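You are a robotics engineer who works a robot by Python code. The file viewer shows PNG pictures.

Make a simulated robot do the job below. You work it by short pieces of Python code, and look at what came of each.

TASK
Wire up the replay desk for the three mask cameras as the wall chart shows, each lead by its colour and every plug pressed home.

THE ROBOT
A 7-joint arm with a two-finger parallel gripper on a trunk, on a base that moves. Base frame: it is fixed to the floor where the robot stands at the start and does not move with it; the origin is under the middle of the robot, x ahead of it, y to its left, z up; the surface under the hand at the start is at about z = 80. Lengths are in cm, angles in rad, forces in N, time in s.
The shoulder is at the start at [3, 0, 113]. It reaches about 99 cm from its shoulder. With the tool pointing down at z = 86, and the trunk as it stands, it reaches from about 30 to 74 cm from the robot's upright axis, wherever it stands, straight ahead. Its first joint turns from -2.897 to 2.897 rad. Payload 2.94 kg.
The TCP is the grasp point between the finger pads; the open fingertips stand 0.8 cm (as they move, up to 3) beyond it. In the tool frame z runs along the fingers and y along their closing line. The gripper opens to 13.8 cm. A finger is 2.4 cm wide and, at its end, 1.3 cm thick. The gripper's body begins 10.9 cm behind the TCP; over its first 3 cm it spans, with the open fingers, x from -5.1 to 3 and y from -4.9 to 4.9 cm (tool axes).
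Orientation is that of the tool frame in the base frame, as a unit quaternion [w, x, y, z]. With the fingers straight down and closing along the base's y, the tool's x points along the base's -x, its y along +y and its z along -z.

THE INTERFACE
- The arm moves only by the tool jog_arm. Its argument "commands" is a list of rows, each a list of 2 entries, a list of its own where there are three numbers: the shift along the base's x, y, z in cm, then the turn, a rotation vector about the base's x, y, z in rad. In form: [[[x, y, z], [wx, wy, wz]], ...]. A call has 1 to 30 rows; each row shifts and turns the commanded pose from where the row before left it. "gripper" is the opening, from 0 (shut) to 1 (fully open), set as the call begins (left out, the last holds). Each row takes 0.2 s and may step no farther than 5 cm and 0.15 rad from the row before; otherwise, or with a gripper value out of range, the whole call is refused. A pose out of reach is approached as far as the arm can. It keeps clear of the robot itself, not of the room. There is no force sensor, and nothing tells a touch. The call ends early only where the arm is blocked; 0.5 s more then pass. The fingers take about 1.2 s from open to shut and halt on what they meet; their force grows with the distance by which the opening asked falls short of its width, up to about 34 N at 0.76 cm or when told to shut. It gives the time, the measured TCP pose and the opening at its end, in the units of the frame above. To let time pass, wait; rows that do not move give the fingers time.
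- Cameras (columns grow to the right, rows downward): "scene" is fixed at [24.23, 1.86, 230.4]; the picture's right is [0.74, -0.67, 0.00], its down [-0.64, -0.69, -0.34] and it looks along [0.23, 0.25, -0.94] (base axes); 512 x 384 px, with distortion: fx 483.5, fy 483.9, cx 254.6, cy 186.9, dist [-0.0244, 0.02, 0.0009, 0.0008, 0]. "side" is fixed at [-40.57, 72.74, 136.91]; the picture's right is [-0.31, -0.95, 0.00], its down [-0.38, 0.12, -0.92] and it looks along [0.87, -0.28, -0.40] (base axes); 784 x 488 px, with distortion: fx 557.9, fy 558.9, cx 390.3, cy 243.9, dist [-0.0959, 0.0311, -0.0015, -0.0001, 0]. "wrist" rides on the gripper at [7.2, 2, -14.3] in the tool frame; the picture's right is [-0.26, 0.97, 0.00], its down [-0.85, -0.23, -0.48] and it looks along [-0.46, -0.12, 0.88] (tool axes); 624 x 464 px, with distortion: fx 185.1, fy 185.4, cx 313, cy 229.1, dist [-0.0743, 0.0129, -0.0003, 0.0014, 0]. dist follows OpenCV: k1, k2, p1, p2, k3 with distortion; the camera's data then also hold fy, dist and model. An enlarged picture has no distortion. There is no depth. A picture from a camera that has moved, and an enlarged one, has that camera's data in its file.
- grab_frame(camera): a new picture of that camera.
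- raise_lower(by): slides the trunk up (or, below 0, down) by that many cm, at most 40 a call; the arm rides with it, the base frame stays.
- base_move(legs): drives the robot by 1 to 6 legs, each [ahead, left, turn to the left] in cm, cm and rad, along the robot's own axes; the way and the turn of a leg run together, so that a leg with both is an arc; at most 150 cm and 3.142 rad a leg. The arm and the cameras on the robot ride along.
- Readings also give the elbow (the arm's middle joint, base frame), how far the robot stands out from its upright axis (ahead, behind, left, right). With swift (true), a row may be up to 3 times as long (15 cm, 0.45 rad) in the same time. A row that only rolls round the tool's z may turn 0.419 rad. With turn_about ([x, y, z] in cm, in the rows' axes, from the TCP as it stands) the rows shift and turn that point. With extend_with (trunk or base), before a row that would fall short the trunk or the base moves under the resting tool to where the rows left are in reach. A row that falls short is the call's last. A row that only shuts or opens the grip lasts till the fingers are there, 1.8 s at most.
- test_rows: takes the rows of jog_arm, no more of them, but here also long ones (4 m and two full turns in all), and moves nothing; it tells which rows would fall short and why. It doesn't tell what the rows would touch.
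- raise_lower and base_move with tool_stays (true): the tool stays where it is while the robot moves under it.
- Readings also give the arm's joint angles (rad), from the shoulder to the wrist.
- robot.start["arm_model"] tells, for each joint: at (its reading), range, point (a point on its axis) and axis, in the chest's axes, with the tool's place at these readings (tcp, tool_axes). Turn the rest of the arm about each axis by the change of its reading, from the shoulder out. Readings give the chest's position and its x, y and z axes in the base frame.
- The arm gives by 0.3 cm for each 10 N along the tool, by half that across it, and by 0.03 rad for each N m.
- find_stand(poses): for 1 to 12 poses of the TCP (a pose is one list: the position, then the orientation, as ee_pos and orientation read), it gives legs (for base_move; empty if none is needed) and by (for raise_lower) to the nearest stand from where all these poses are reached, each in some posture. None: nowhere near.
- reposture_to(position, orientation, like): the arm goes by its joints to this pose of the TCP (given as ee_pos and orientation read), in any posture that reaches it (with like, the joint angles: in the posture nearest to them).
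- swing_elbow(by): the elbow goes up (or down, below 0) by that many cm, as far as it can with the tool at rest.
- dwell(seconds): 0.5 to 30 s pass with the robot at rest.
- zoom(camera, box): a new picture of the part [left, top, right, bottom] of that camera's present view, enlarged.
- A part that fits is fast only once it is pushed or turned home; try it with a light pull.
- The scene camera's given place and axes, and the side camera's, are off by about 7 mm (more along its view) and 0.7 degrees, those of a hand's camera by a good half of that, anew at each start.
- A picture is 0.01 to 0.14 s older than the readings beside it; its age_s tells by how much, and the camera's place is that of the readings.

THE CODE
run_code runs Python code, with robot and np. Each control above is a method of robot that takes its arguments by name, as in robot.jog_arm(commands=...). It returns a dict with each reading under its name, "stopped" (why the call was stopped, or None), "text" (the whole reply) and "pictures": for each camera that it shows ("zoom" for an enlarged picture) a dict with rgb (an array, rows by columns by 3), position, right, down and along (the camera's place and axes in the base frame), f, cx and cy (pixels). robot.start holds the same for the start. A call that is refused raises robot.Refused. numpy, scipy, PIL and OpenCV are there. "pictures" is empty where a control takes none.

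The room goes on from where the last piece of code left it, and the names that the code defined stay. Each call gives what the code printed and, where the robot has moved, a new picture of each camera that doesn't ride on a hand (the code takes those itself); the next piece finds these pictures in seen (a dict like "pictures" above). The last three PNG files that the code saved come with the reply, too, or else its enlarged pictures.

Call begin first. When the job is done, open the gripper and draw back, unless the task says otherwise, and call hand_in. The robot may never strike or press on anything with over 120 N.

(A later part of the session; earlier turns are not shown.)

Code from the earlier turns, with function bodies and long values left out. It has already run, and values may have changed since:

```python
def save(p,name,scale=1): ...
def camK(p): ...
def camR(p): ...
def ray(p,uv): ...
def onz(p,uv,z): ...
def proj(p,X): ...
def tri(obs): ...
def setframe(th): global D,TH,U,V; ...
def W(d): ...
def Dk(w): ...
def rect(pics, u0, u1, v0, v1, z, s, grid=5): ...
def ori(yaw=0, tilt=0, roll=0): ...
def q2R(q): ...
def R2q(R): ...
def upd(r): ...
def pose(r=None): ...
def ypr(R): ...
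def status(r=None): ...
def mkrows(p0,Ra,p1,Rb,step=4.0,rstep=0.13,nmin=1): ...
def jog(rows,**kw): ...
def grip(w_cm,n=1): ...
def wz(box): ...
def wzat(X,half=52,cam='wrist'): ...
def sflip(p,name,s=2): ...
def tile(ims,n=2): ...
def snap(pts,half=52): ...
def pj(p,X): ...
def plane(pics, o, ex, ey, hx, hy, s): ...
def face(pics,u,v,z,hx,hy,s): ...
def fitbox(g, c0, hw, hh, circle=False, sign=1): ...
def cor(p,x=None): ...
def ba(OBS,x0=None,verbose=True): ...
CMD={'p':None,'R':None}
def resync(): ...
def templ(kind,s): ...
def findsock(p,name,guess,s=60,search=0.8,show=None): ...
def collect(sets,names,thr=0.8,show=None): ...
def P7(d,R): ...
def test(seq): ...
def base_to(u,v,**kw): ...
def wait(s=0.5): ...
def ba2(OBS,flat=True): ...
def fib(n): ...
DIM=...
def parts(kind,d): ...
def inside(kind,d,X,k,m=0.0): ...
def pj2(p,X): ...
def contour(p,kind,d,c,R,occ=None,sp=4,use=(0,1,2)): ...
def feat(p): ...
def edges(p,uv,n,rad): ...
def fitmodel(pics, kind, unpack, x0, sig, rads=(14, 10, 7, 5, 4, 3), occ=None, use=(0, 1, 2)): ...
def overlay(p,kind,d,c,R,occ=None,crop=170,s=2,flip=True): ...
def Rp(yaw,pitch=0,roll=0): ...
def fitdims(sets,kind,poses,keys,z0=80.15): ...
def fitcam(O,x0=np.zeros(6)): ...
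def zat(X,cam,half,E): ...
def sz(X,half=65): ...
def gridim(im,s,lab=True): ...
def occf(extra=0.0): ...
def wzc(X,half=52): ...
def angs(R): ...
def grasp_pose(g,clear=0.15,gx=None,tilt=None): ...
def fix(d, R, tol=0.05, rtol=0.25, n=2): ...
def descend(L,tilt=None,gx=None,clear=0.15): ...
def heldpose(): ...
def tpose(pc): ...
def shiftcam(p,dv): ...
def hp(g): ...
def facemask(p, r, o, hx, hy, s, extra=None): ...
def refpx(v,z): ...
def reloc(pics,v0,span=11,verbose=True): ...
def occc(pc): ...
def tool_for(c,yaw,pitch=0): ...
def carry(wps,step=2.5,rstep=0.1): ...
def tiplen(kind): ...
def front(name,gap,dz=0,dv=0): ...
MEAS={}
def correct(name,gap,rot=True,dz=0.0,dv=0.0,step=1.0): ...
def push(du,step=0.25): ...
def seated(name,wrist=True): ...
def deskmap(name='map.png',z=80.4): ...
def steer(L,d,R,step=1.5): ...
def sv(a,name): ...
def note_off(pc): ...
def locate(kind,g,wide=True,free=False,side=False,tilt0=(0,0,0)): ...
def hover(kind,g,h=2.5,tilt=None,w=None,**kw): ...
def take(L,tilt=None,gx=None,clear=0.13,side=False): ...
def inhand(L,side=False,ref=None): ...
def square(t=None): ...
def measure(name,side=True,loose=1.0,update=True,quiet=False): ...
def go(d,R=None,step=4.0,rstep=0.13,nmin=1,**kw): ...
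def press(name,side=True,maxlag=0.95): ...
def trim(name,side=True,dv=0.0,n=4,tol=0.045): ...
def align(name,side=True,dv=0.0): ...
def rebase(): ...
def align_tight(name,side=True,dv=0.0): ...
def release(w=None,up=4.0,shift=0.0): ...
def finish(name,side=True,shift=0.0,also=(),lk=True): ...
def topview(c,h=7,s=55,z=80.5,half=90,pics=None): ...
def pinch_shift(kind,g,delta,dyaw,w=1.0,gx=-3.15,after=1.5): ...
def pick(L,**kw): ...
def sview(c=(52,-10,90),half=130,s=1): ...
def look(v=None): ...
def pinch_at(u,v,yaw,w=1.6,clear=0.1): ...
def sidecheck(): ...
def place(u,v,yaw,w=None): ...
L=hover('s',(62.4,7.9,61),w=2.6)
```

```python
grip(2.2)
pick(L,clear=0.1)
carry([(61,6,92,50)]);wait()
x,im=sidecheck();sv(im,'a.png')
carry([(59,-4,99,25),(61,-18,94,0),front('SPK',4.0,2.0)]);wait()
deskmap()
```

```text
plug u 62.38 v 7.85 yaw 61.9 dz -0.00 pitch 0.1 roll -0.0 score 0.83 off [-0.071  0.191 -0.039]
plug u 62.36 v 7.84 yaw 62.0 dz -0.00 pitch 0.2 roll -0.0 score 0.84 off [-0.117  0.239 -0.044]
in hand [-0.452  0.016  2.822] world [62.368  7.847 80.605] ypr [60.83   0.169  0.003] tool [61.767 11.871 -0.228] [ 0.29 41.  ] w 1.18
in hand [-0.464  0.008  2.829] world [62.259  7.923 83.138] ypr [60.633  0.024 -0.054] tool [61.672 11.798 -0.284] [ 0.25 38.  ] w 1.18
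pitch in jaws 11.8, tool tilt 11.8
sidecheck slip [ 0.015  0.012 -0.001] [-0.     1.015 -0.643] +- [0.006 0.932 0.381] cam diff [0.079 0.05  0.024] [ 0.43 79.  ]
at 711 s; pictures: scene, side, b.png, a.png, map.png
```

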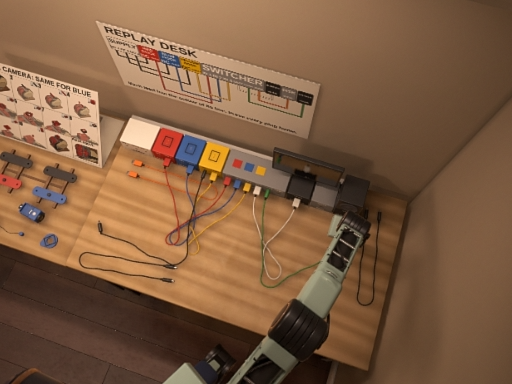

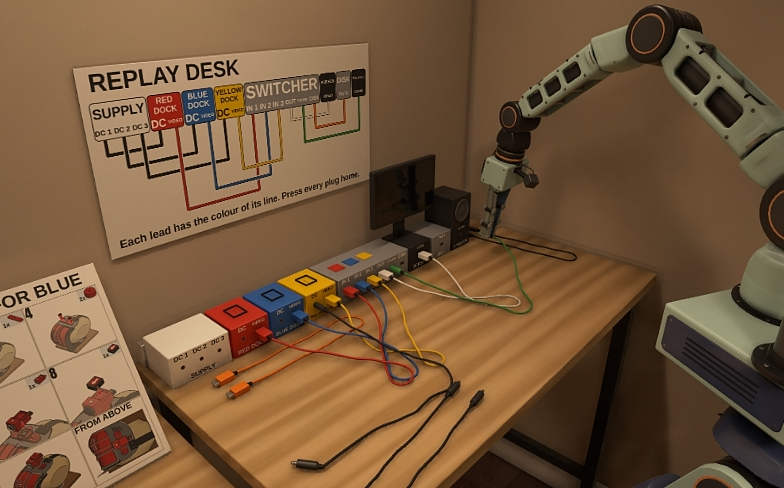

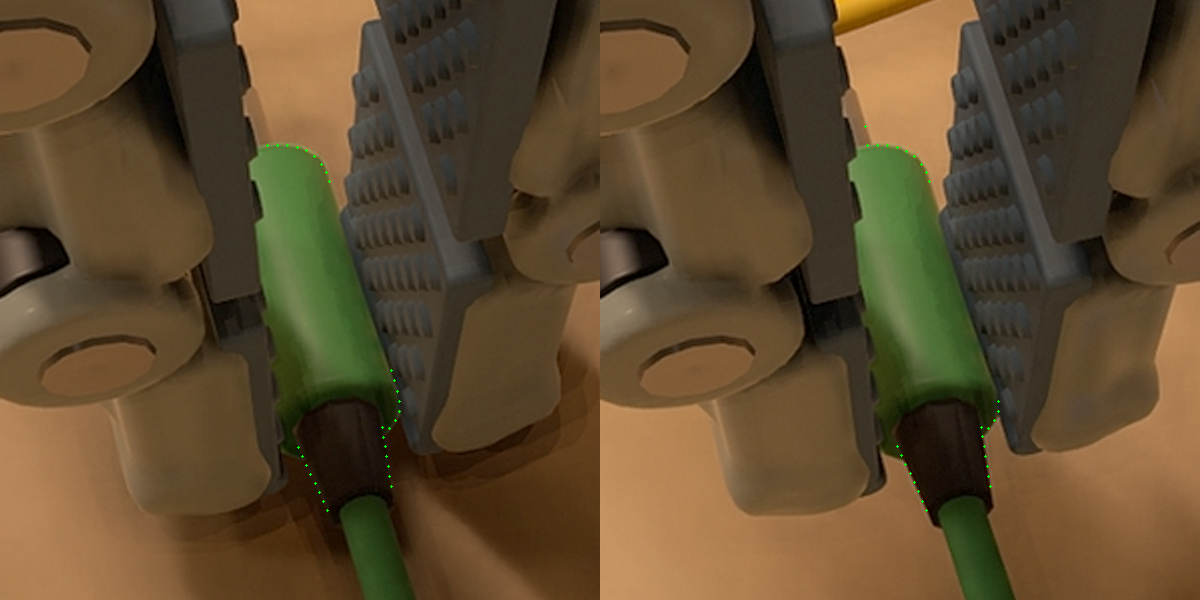

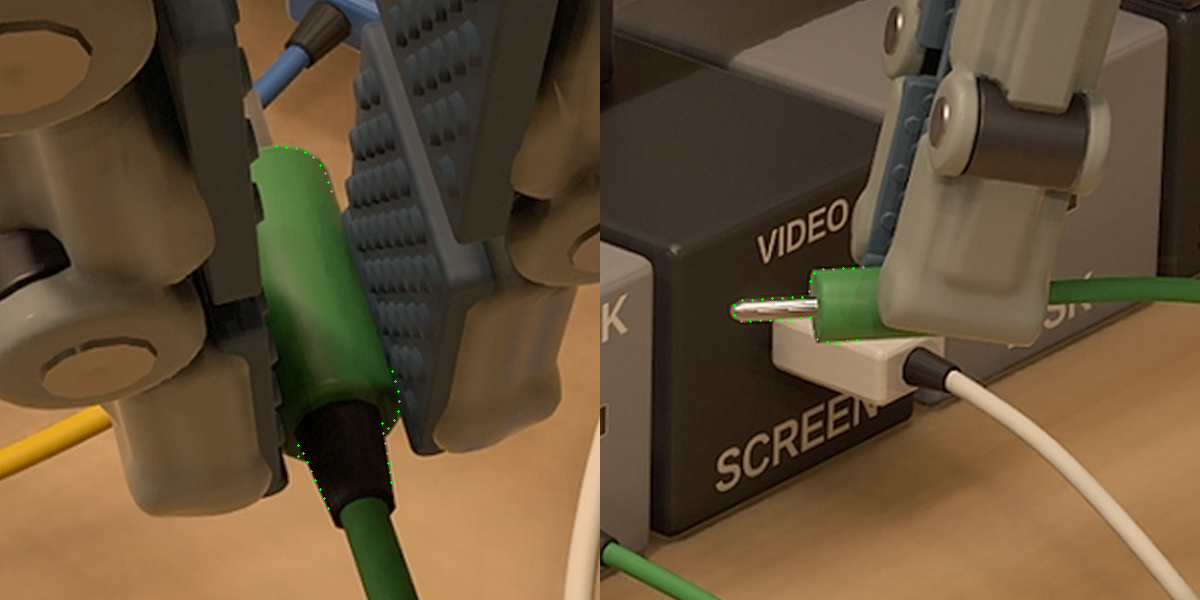

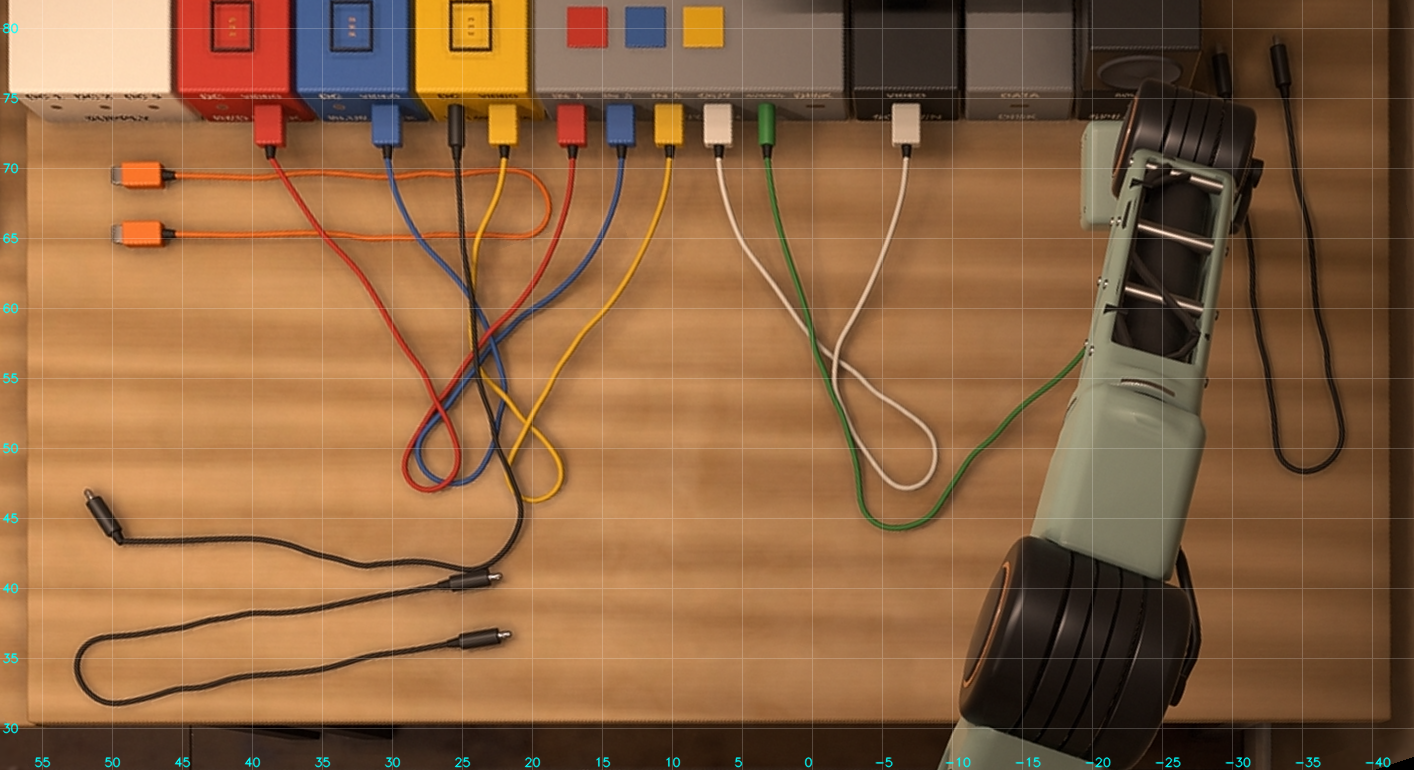

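```python
carry([front('SPK',1.6)],step=1.5);wait()
align('SPK');sv(MEAS['im'],'a.png')
```

```text
SPK tip [-1.52  -0.064 -0.099] ypr [-0.5  0.3 -0. ] slip [ 0.02  0.01 -0.  ] [ 0.  -0.1 -0.4] n 27 [ 0.32 46.  ] off [ 0.05 -0.05 -0.12]
SPK tip [-0.747 -0.007  0.086] ypr [-0.  -0.1 -0.2] slip [0. 0. 0.] [-0.  -0.2 -0.3] n 26 [ 0.35 51.  ] off [ 0.01 -0.05 -0.03]
SPK tip [-0.293 -0.038  0.084] ypr [-0.  -0.2 -0.2] slip [ 0.  0. -0.] [-0.  -0.2 -0.3] n 26 [ 0.28 50.  ] off [ 0.01 -0.09  0.03]
SPK tip [-0.213 -0.006 -0.012] ypr [-0.  -0.  -0.2] slip [-0. -0.  0.] [-0.  -0.2 -0.3] n 24 [ 0.28 51.  ] off [ 0.04 -0.08 -0.03]
at 716 s; pictures: scene, side, a.png
```

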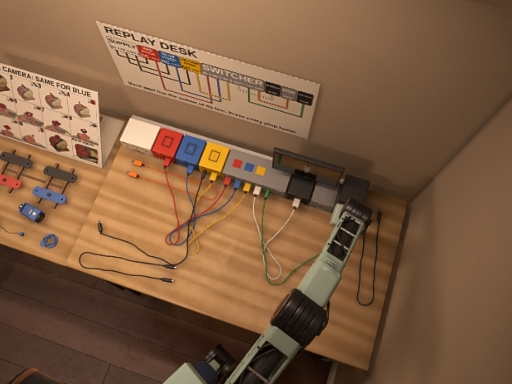

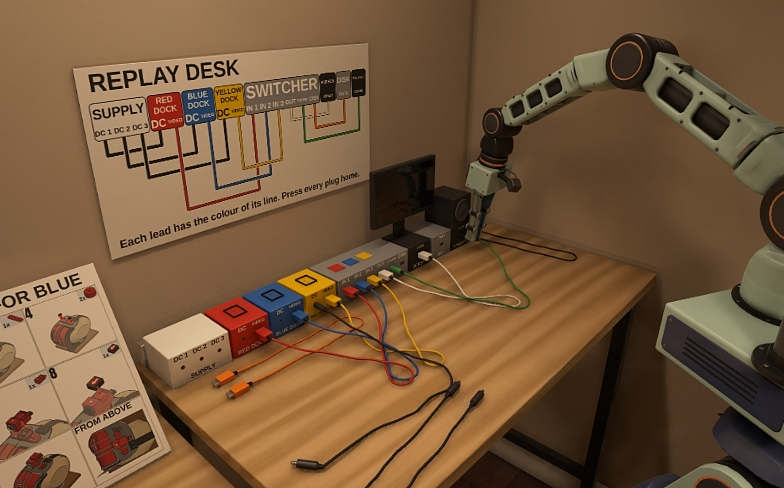

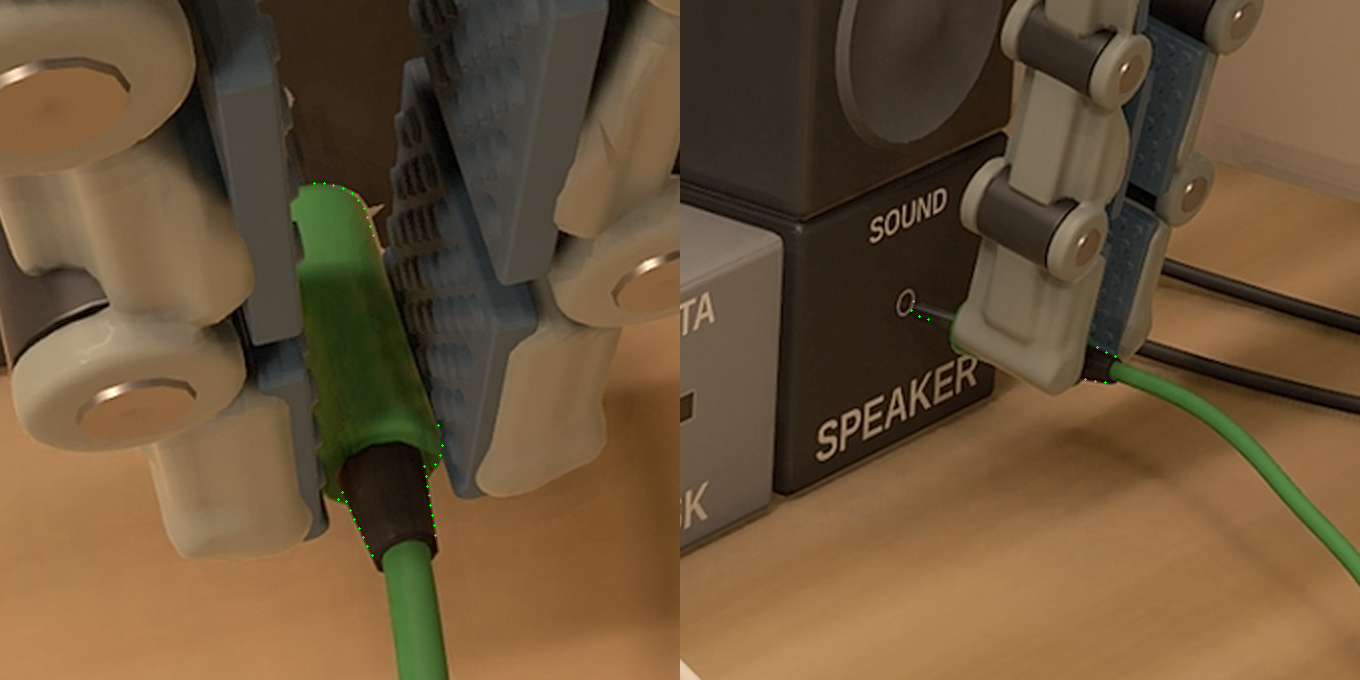

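```python
finish('SPK')
```

```text
SPK tip [ 0.108 -0.008  0.058] ypr [ 0.1 -0.2 -0.1] slip [-0.  0. -0.] [ 0.  -0.2 -0.4] n 25 [ 0.37 45.  ] off [-0.14 -0.09  0.06]
SPK tip [0.435 0.01  0.036] ypr [ 0.1 -0.   0.2] slip [ 0.02 -0.    0.  ] [-0.  -0.3 -0.4] n 23 [ 0.46 41.  ] off [-0.19 -0.08  0.02]
SPK tip [0.706 0.008 0.041] ypr [0.  0.  0.1] slip [ 0. -0. -0.] [-0.  -0.4 -0.5] n 22 [ 0.49 42.  ] off [-0.27 -0.07  0.03]
SPK tip [ 0.879 -0.017 -0.05 ] ypr [ 0.1 -0.4  0.1] slip [ 0.01  0.   -0.  ] [-0.  -0.4 -0.4] n 23 [ 0.58 41.  ] off [-0.43 -0.1  -0.03]
SPK tip [ 1.259 -0.015 -0.083] ypr [ 0.  -0.5  0.1] slip [0.02 0.   0.  ] [-0.  -0.4 -0.4] n 21 [ 0.72 39.  ] off [-0.42 -0.09 -0.07]
SPK tip [ 1.334 -0.014 -0.092] ypr [ 0.1 -0.7  0.1] slip [-0.01  0.   -0.01] [-0.  -0.3 -0.4] n 20 [ 0.62 36.  ] off [-0.47 -0.1  -0.06]
SPK tip [ 1.357  0.021 -0.06 ] ypr [0.1 0.1 0.1] slip [-0.01  0.   -0.  ] [-0.  -0.1 -0.3] n 19 [ 0.33 32.  ] off [ 0.16 -0.07 -0.08]
depth 1.334, under light pull 1.357 (lag -0.11) True
opened 1.55 0.599999999999909
SPK body offset from home (u,v,z) [ 0.02  -0.001 -0.024] ypr [-0.2  0.7 -0. ] [  0.31 107.  ]
at 734 s; pictures: scene, side, a.png, map.png
```

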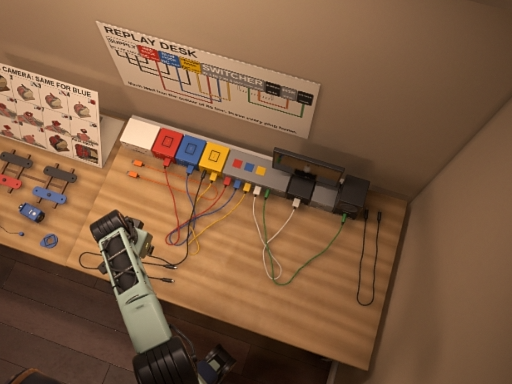

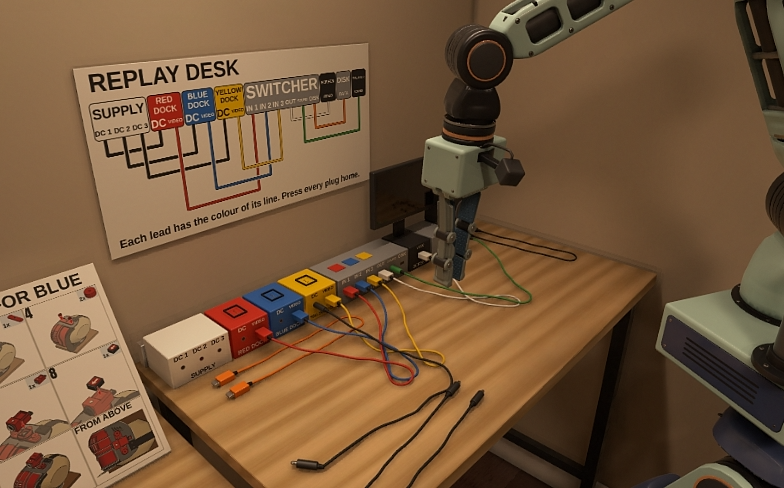

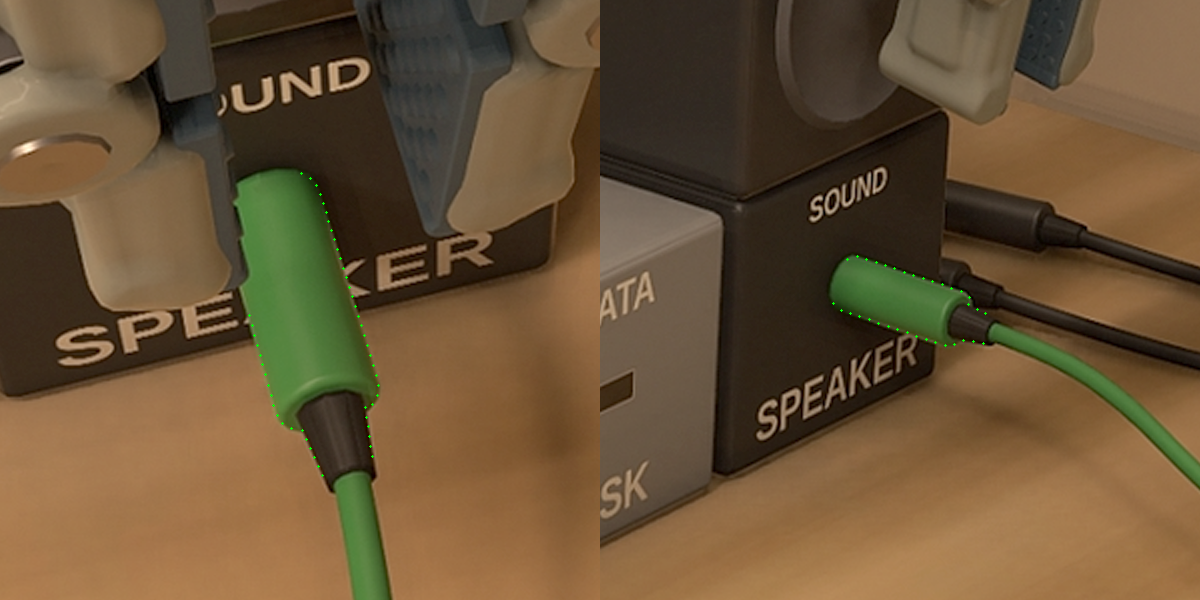

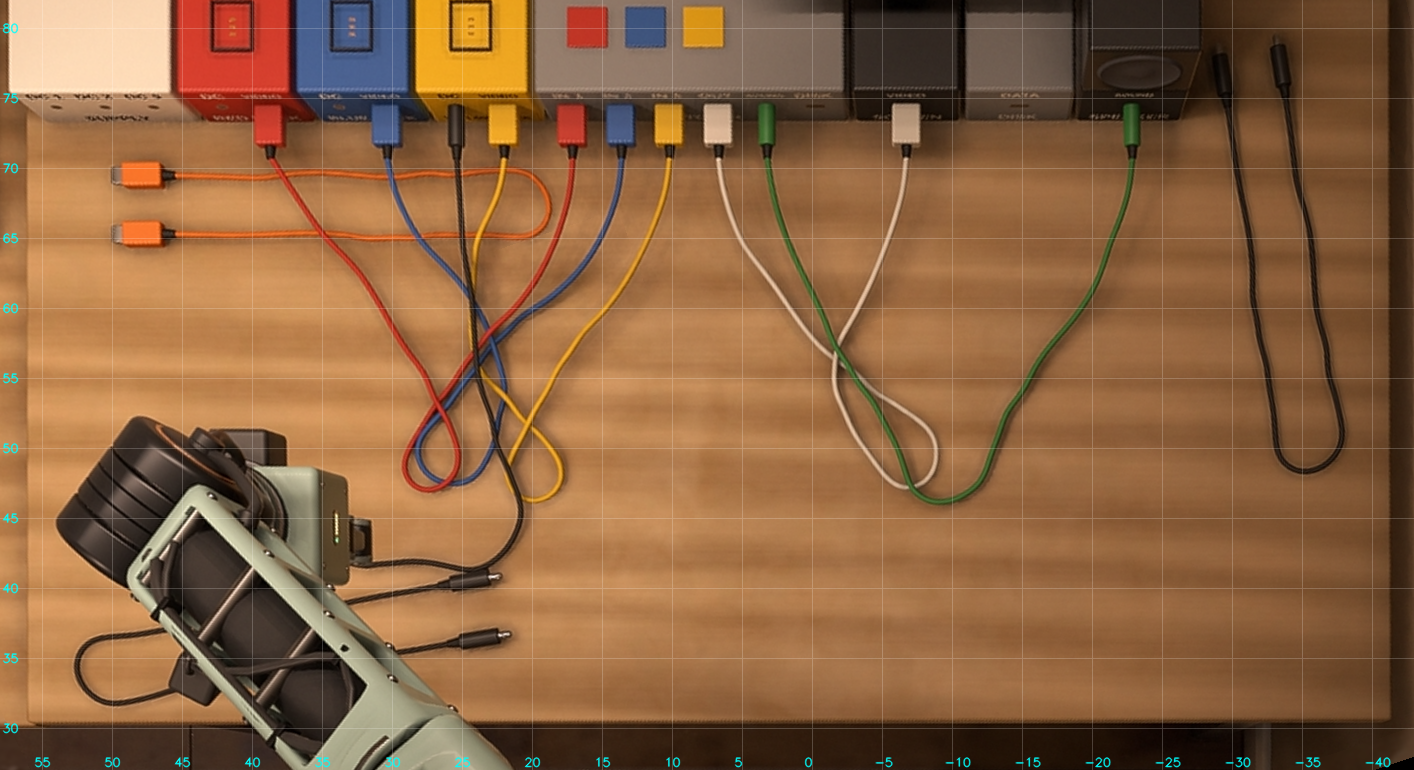

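```python
go([45,12,102],ori(20,8))
base_to(0,25)
sets=[]
for d,R in (([63,44,91],ori(90,12)),([62,46,92],ori(35,12)),([63,50,92],ori(-10,12))):
    go(np.array(d)+[0,0,3],R,gripper=7/13.8);go(d,R);wait()
    sets.append(snap([[69.5,47.9,80.6],[65.3,47.9,80.6]],half=52))
dd,ims=fitdims(sets,'d',[(69.5,47.8,90),(65.3,47.8,90)],['L','W','H','r','sl','sw','sh','cl'])
sv(tile(ims,3),'a.png')
```

```text
base [ -0.332  25.098 112.86 ] [-12.5, 21.44, 0.009]
{'L': np.float64(2.765), 'W': np.float64(1.671), 'H': np.float64(1.177), 'r': np.float64(0.208), 'sl': np.float64(0.877), 'sw': np.float64(1.173), 'sh': np.float64(0.453), 'cl': np.float64(0.953)} desk z 80.028 +- 0.073 (np.float64(0.29589239018568614), 674)
[[69.586 47.667 90.44 ]
 [65.388 47.648 90.49 ]]
at 749 s; pictures: scene, side, a.png
```

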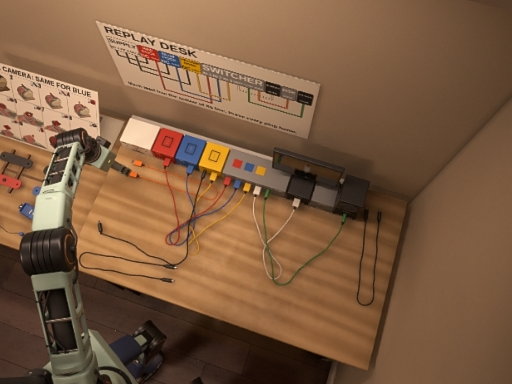

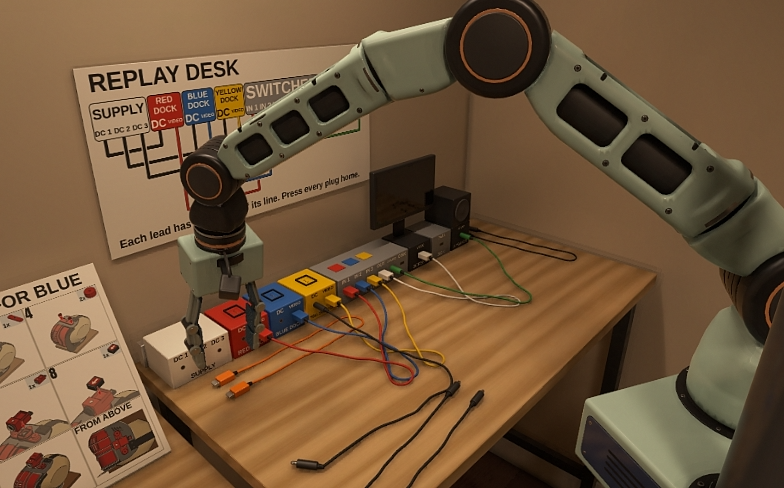

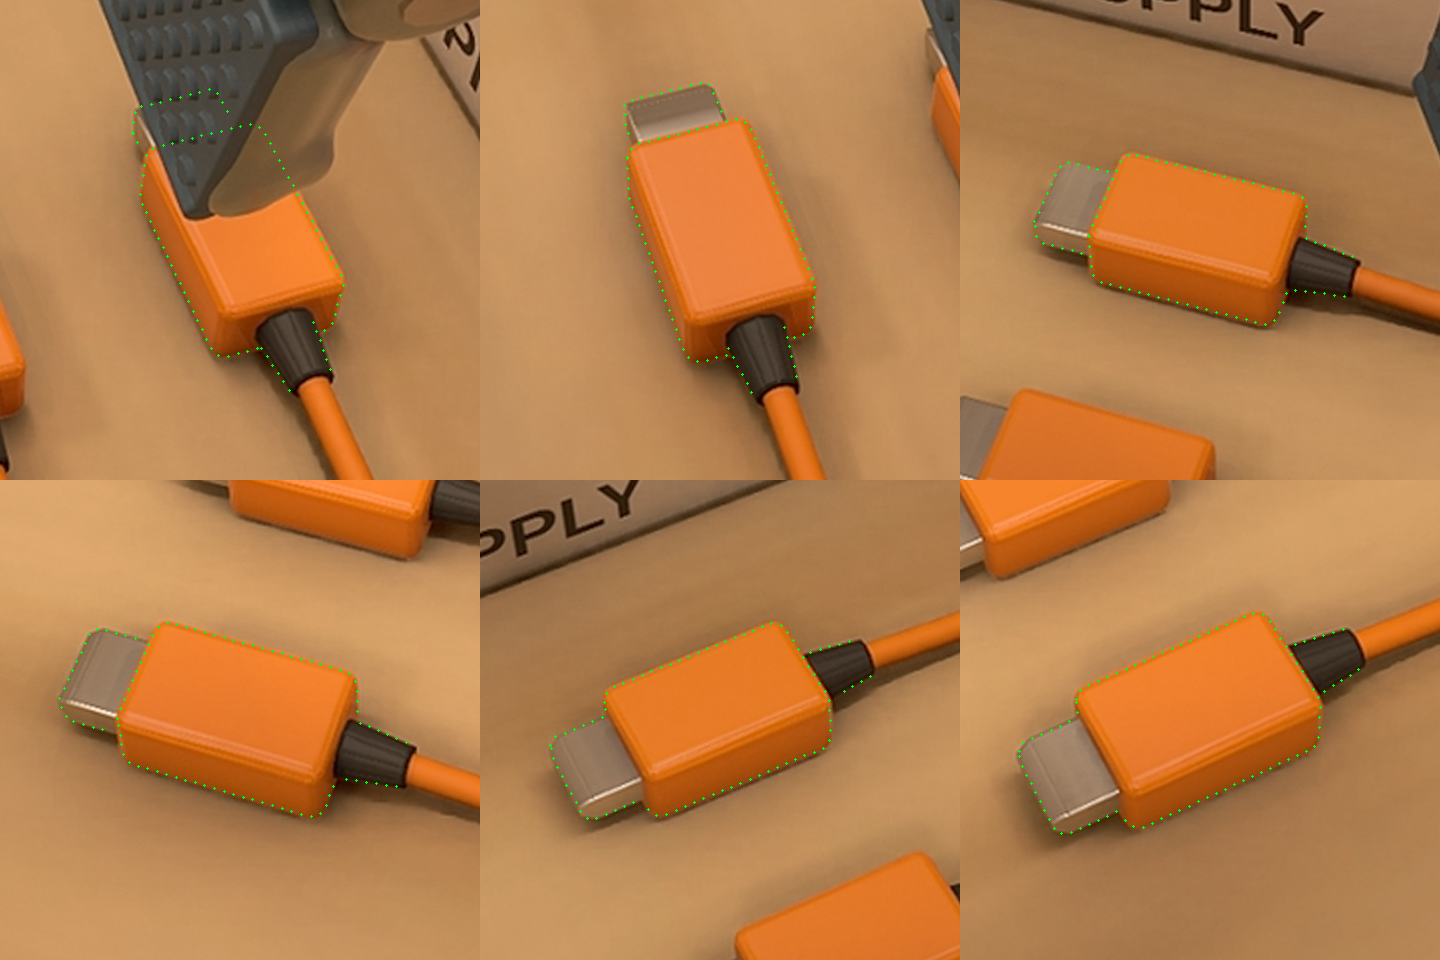

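```python
DIM['d'].update(dd)
L=hover('d',(65.39,47.65,90.4),w=2.8)
pick(L)
status()
```

```text
plug u 65.44 v 47.69 yaw 90.1 dz -0.00 pitch -0.1 roll -0.3 score 0.79 off [ 0.055 -0.036  0.172]
plug u 65.43 v 47.62 yaw 90.0 dz -0.00 pitch -0.3 roll -0.6 score 0.78 off [ 0.031 -0.052  0.122]
plug u 65.47 v 47.63 yaw 90.1 dz -0.00 pitch -0.4 roll -0.9 score 0.68 off [-0.098 -0.081  0.009]
in hand [-0.427  0.024  2.818] world [65.423 47.628 80.614] ypr [90.003 -0.368 -0.874] tool [90.274 11.913 -0.302] [ 0.62 88.  ] w 1.69
in hand [-0.426  0.018  2.813] world [65.426 47.751 83.236] ypr [90.157 -0.332 -0.828] tool [90.359 12.017 -0.224] [ 0.43 79.  ] w 1.69
pitch in jaws 12.3, tool tilt 12.0
t=759.2 desk [65.488 46.417 85.9  ] yaw/tilt/roll [90.23 12.   -0.29] w 1.69 q [-0.515, 1.141, 0.55, 1.016, -0.346, 1.018, -1.15] elbow [ 36.  26. 125.]
at 759 s; pictures: scene, side, b.png
```

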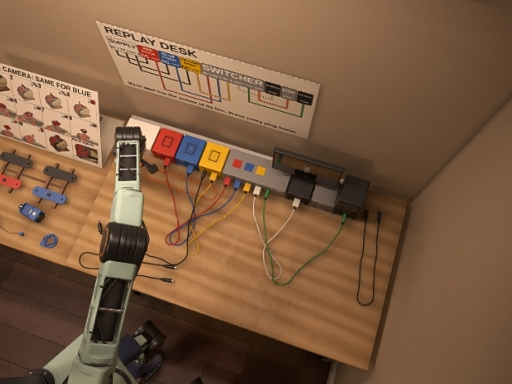

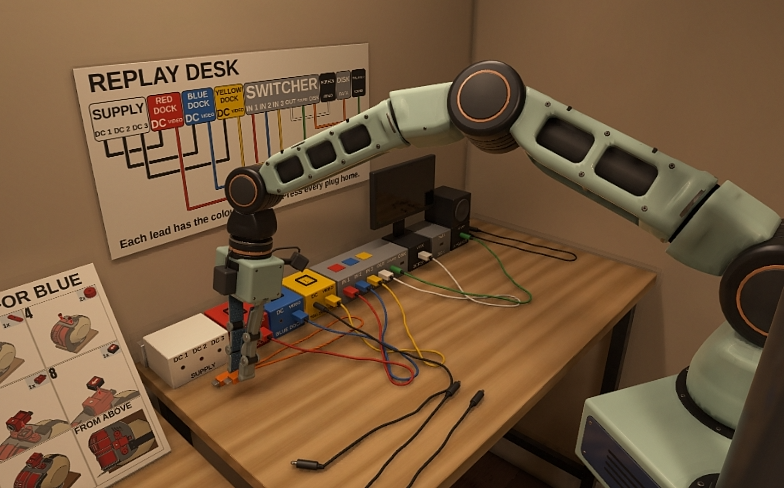

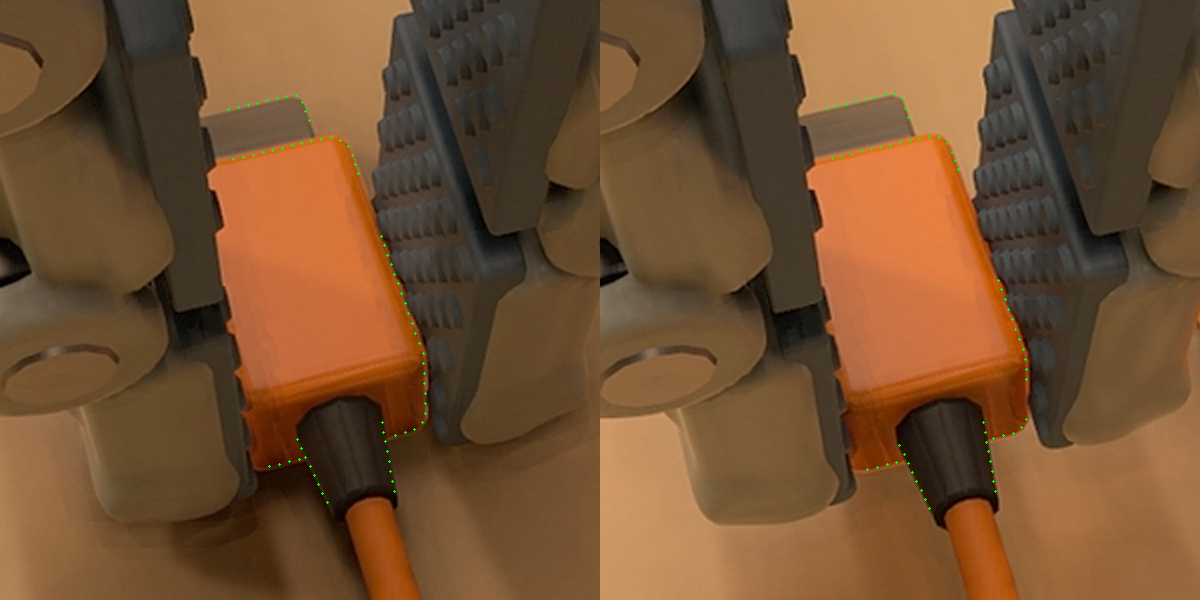

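```python
carry([(59,52,85,100),(52,55,91,105)],step=2);wait()
p=robot.grab_frame(camera='scene')['pictures']['scene']
deskmap()
sv(sview([62,38,84],130,1) ,'a.png') if False else None
```

```text
at 762 s; pictures: scene, side, map.png
```

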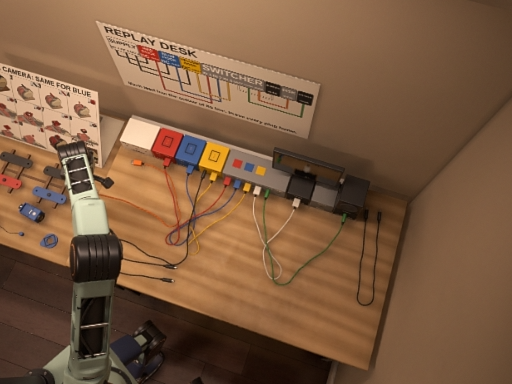

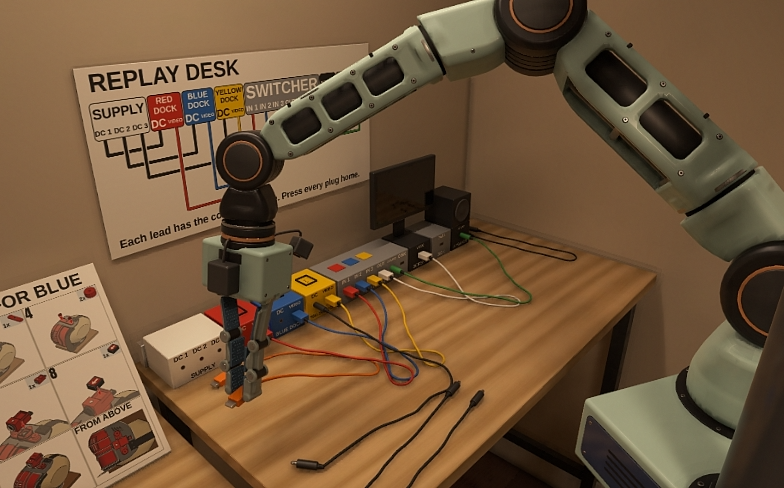

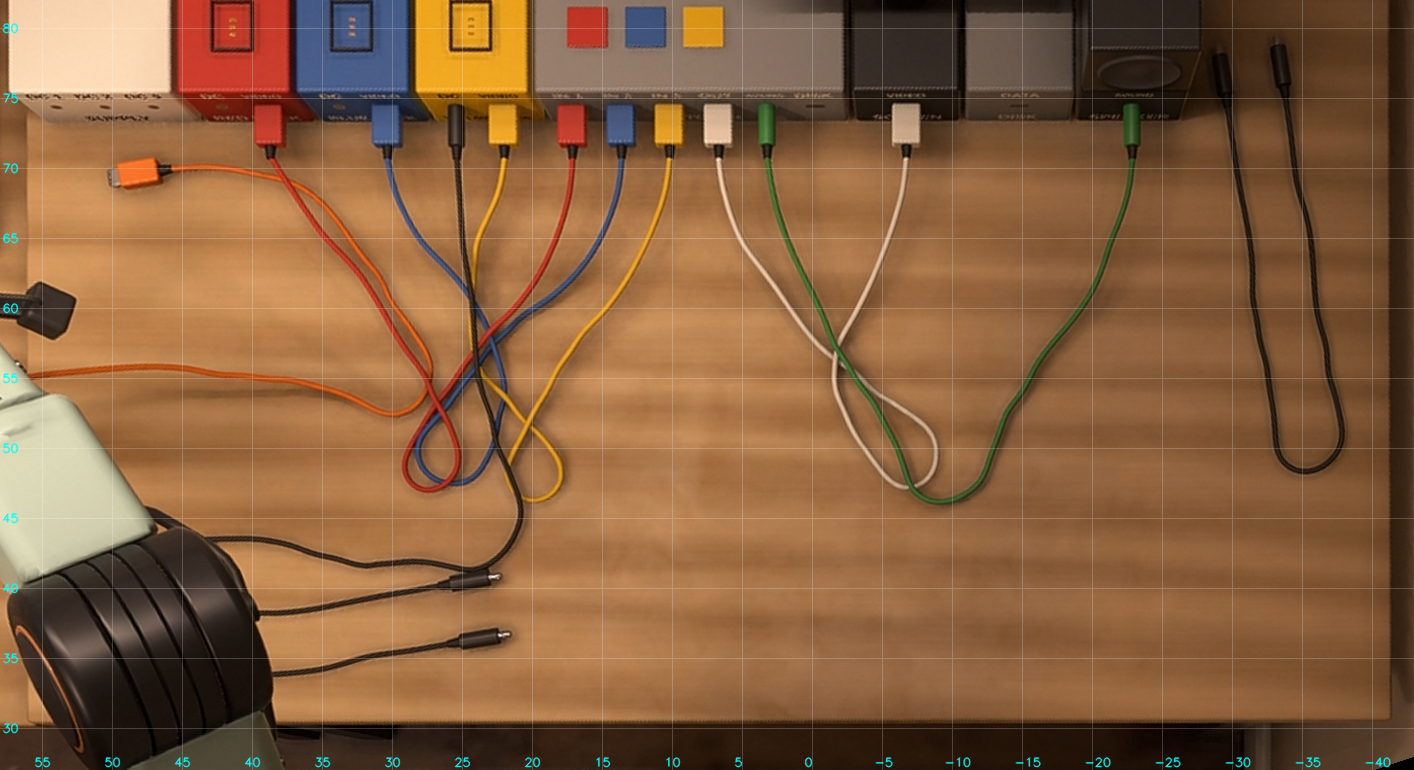

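```python
carry([(48,62,96,110),(47,64,104,110)],step=2);wait()
deskmap();sv(sview([60,40,84],130,2),'a.png')
```

```text
at 766 s; pictures: scene, side, map.png, a.png
```

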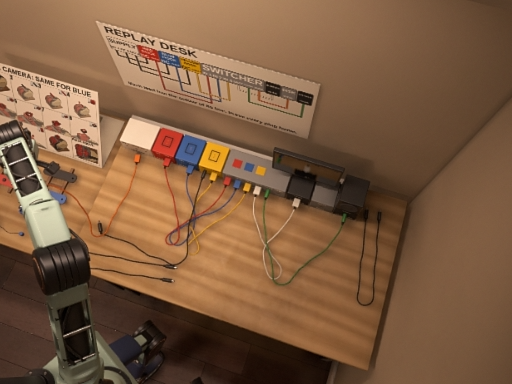

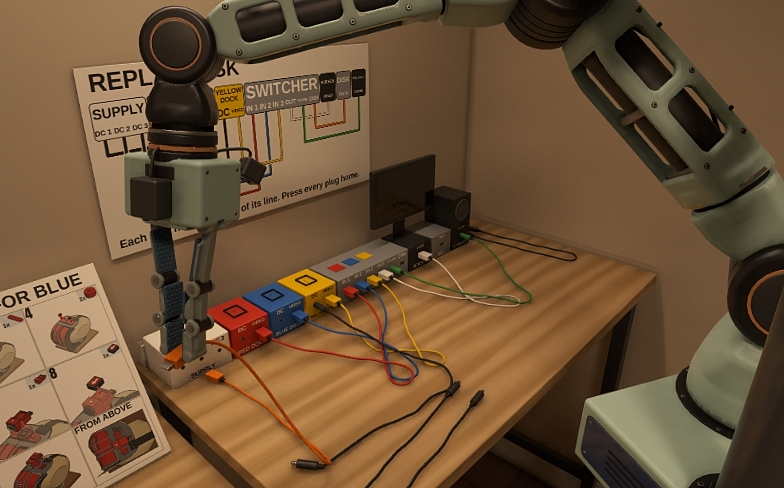

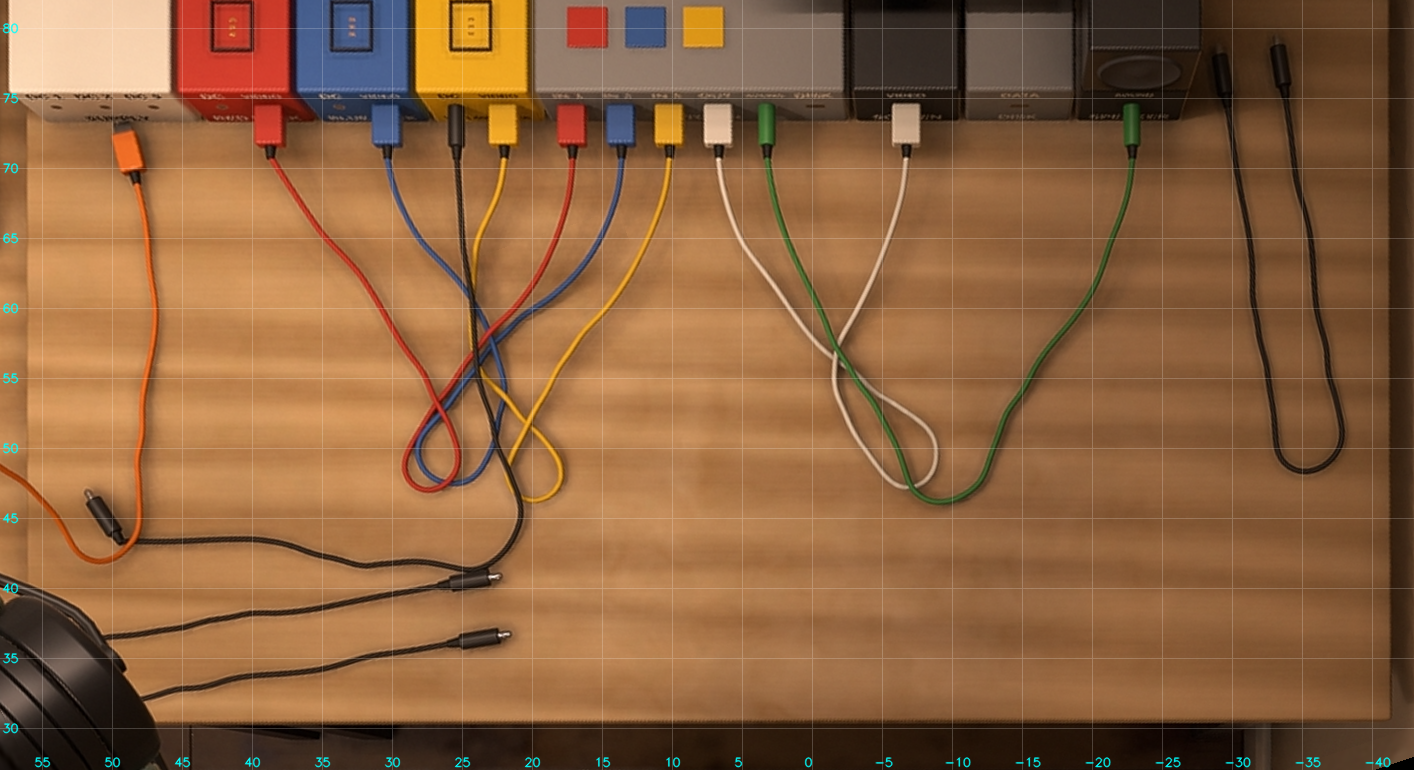

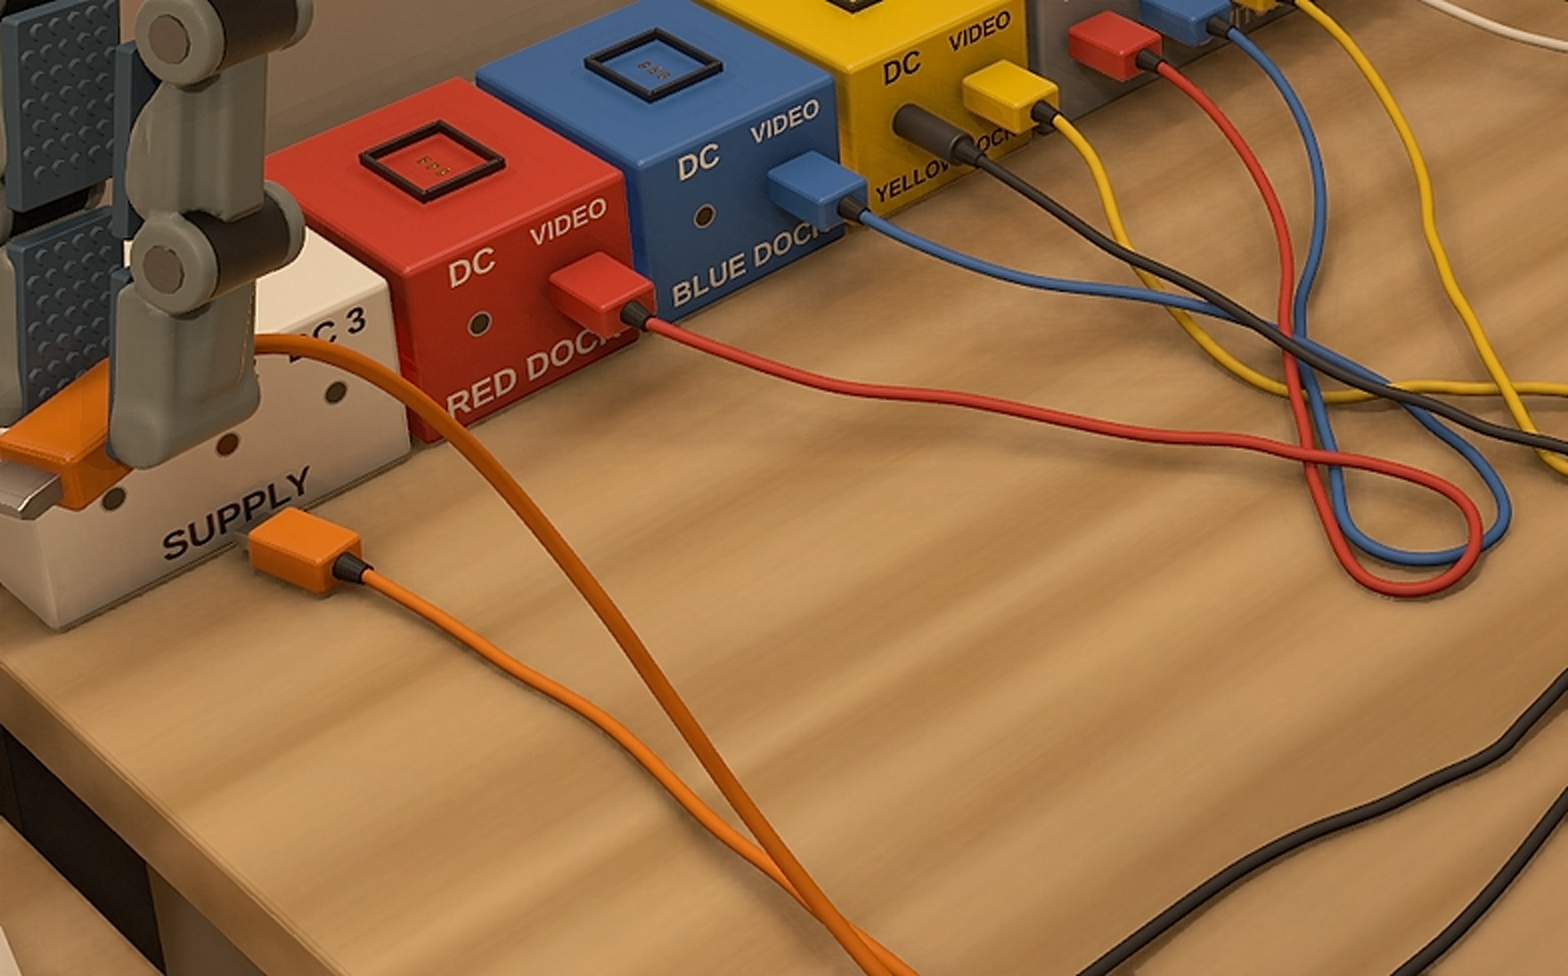

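```python
carry([(48,60,114,105),(50,46,119,60),(50,32,117,20)],step=2);wait()
deskmap();status()
```

```text
t=770.9 desk [ 49.214  31.538 119.76 ] yaw/tilt/roll [19.8  12.18 -0.12] w 1.69 q [-0.25, 0.103, 0.429, 1.632, -0.005, 1.206, -0.176] elbow [  9.  23. 148.]
at 771 s; pictures: scene, side, map.png
```

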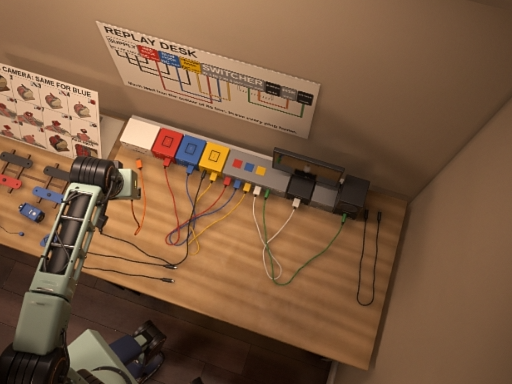

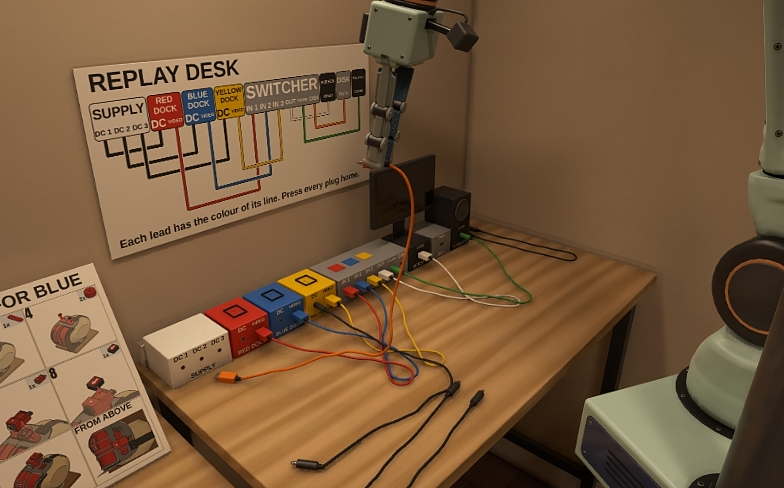

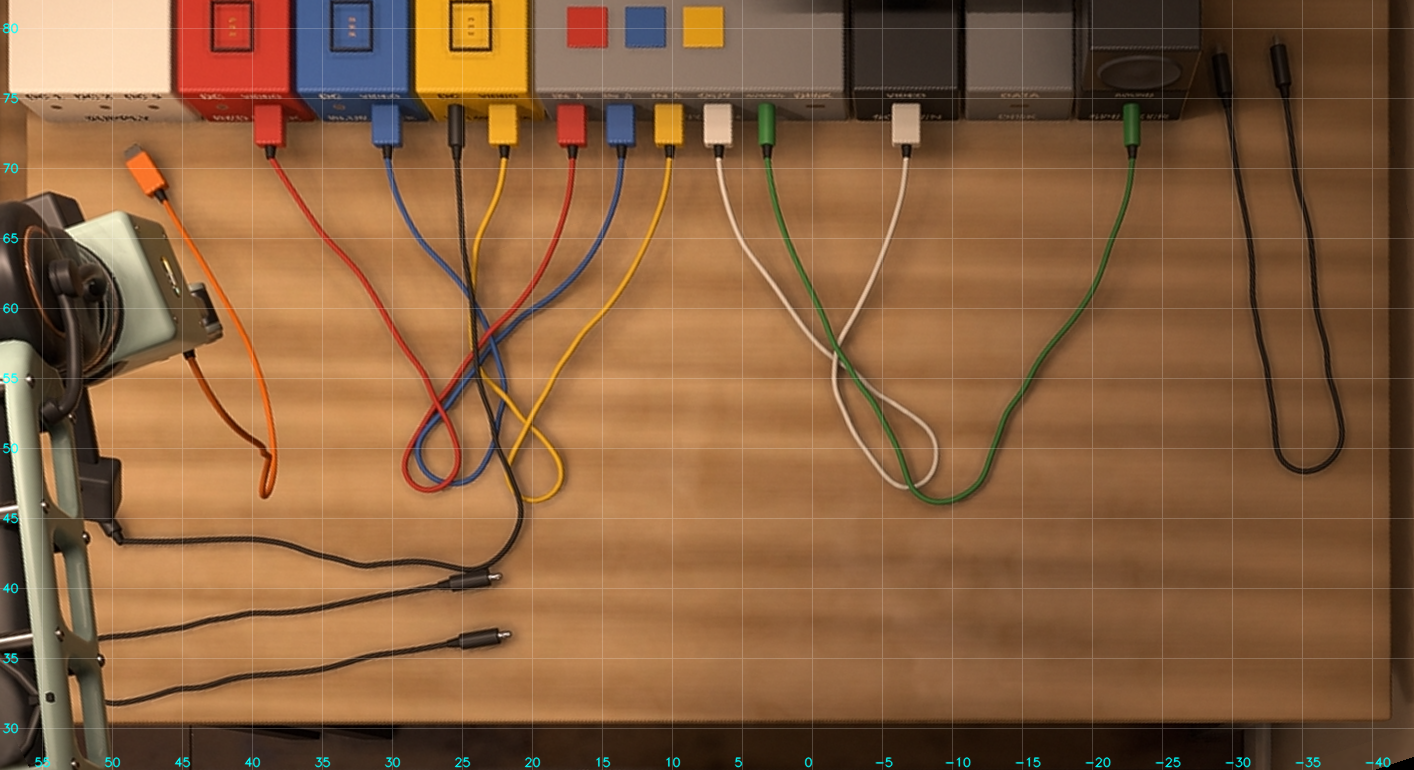

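```python
carry([(51,29,113,10)],step=2);wait()
base_to(0,16)
carry([(56,10,103,-10),(62,1,92,-10),front('DSK',3.5,2.0)],step=2);wait()
deskmap();status()
```

```text
base [ -0.072  16.034 112.96 ] [-7.71, 13.93, 0.005]
t=780.5 desk [66.686 -0.458 87.94 ] yaw/tilt/roll [-0.25 12.11  0.08] w 1.69 q [-0.094, 0.906, 0.257, 1.323, -0.218, 0.735, -0.115] elbow [ 31.   3. 132.]
at 781 s; pictures: scene, side, map.png
```

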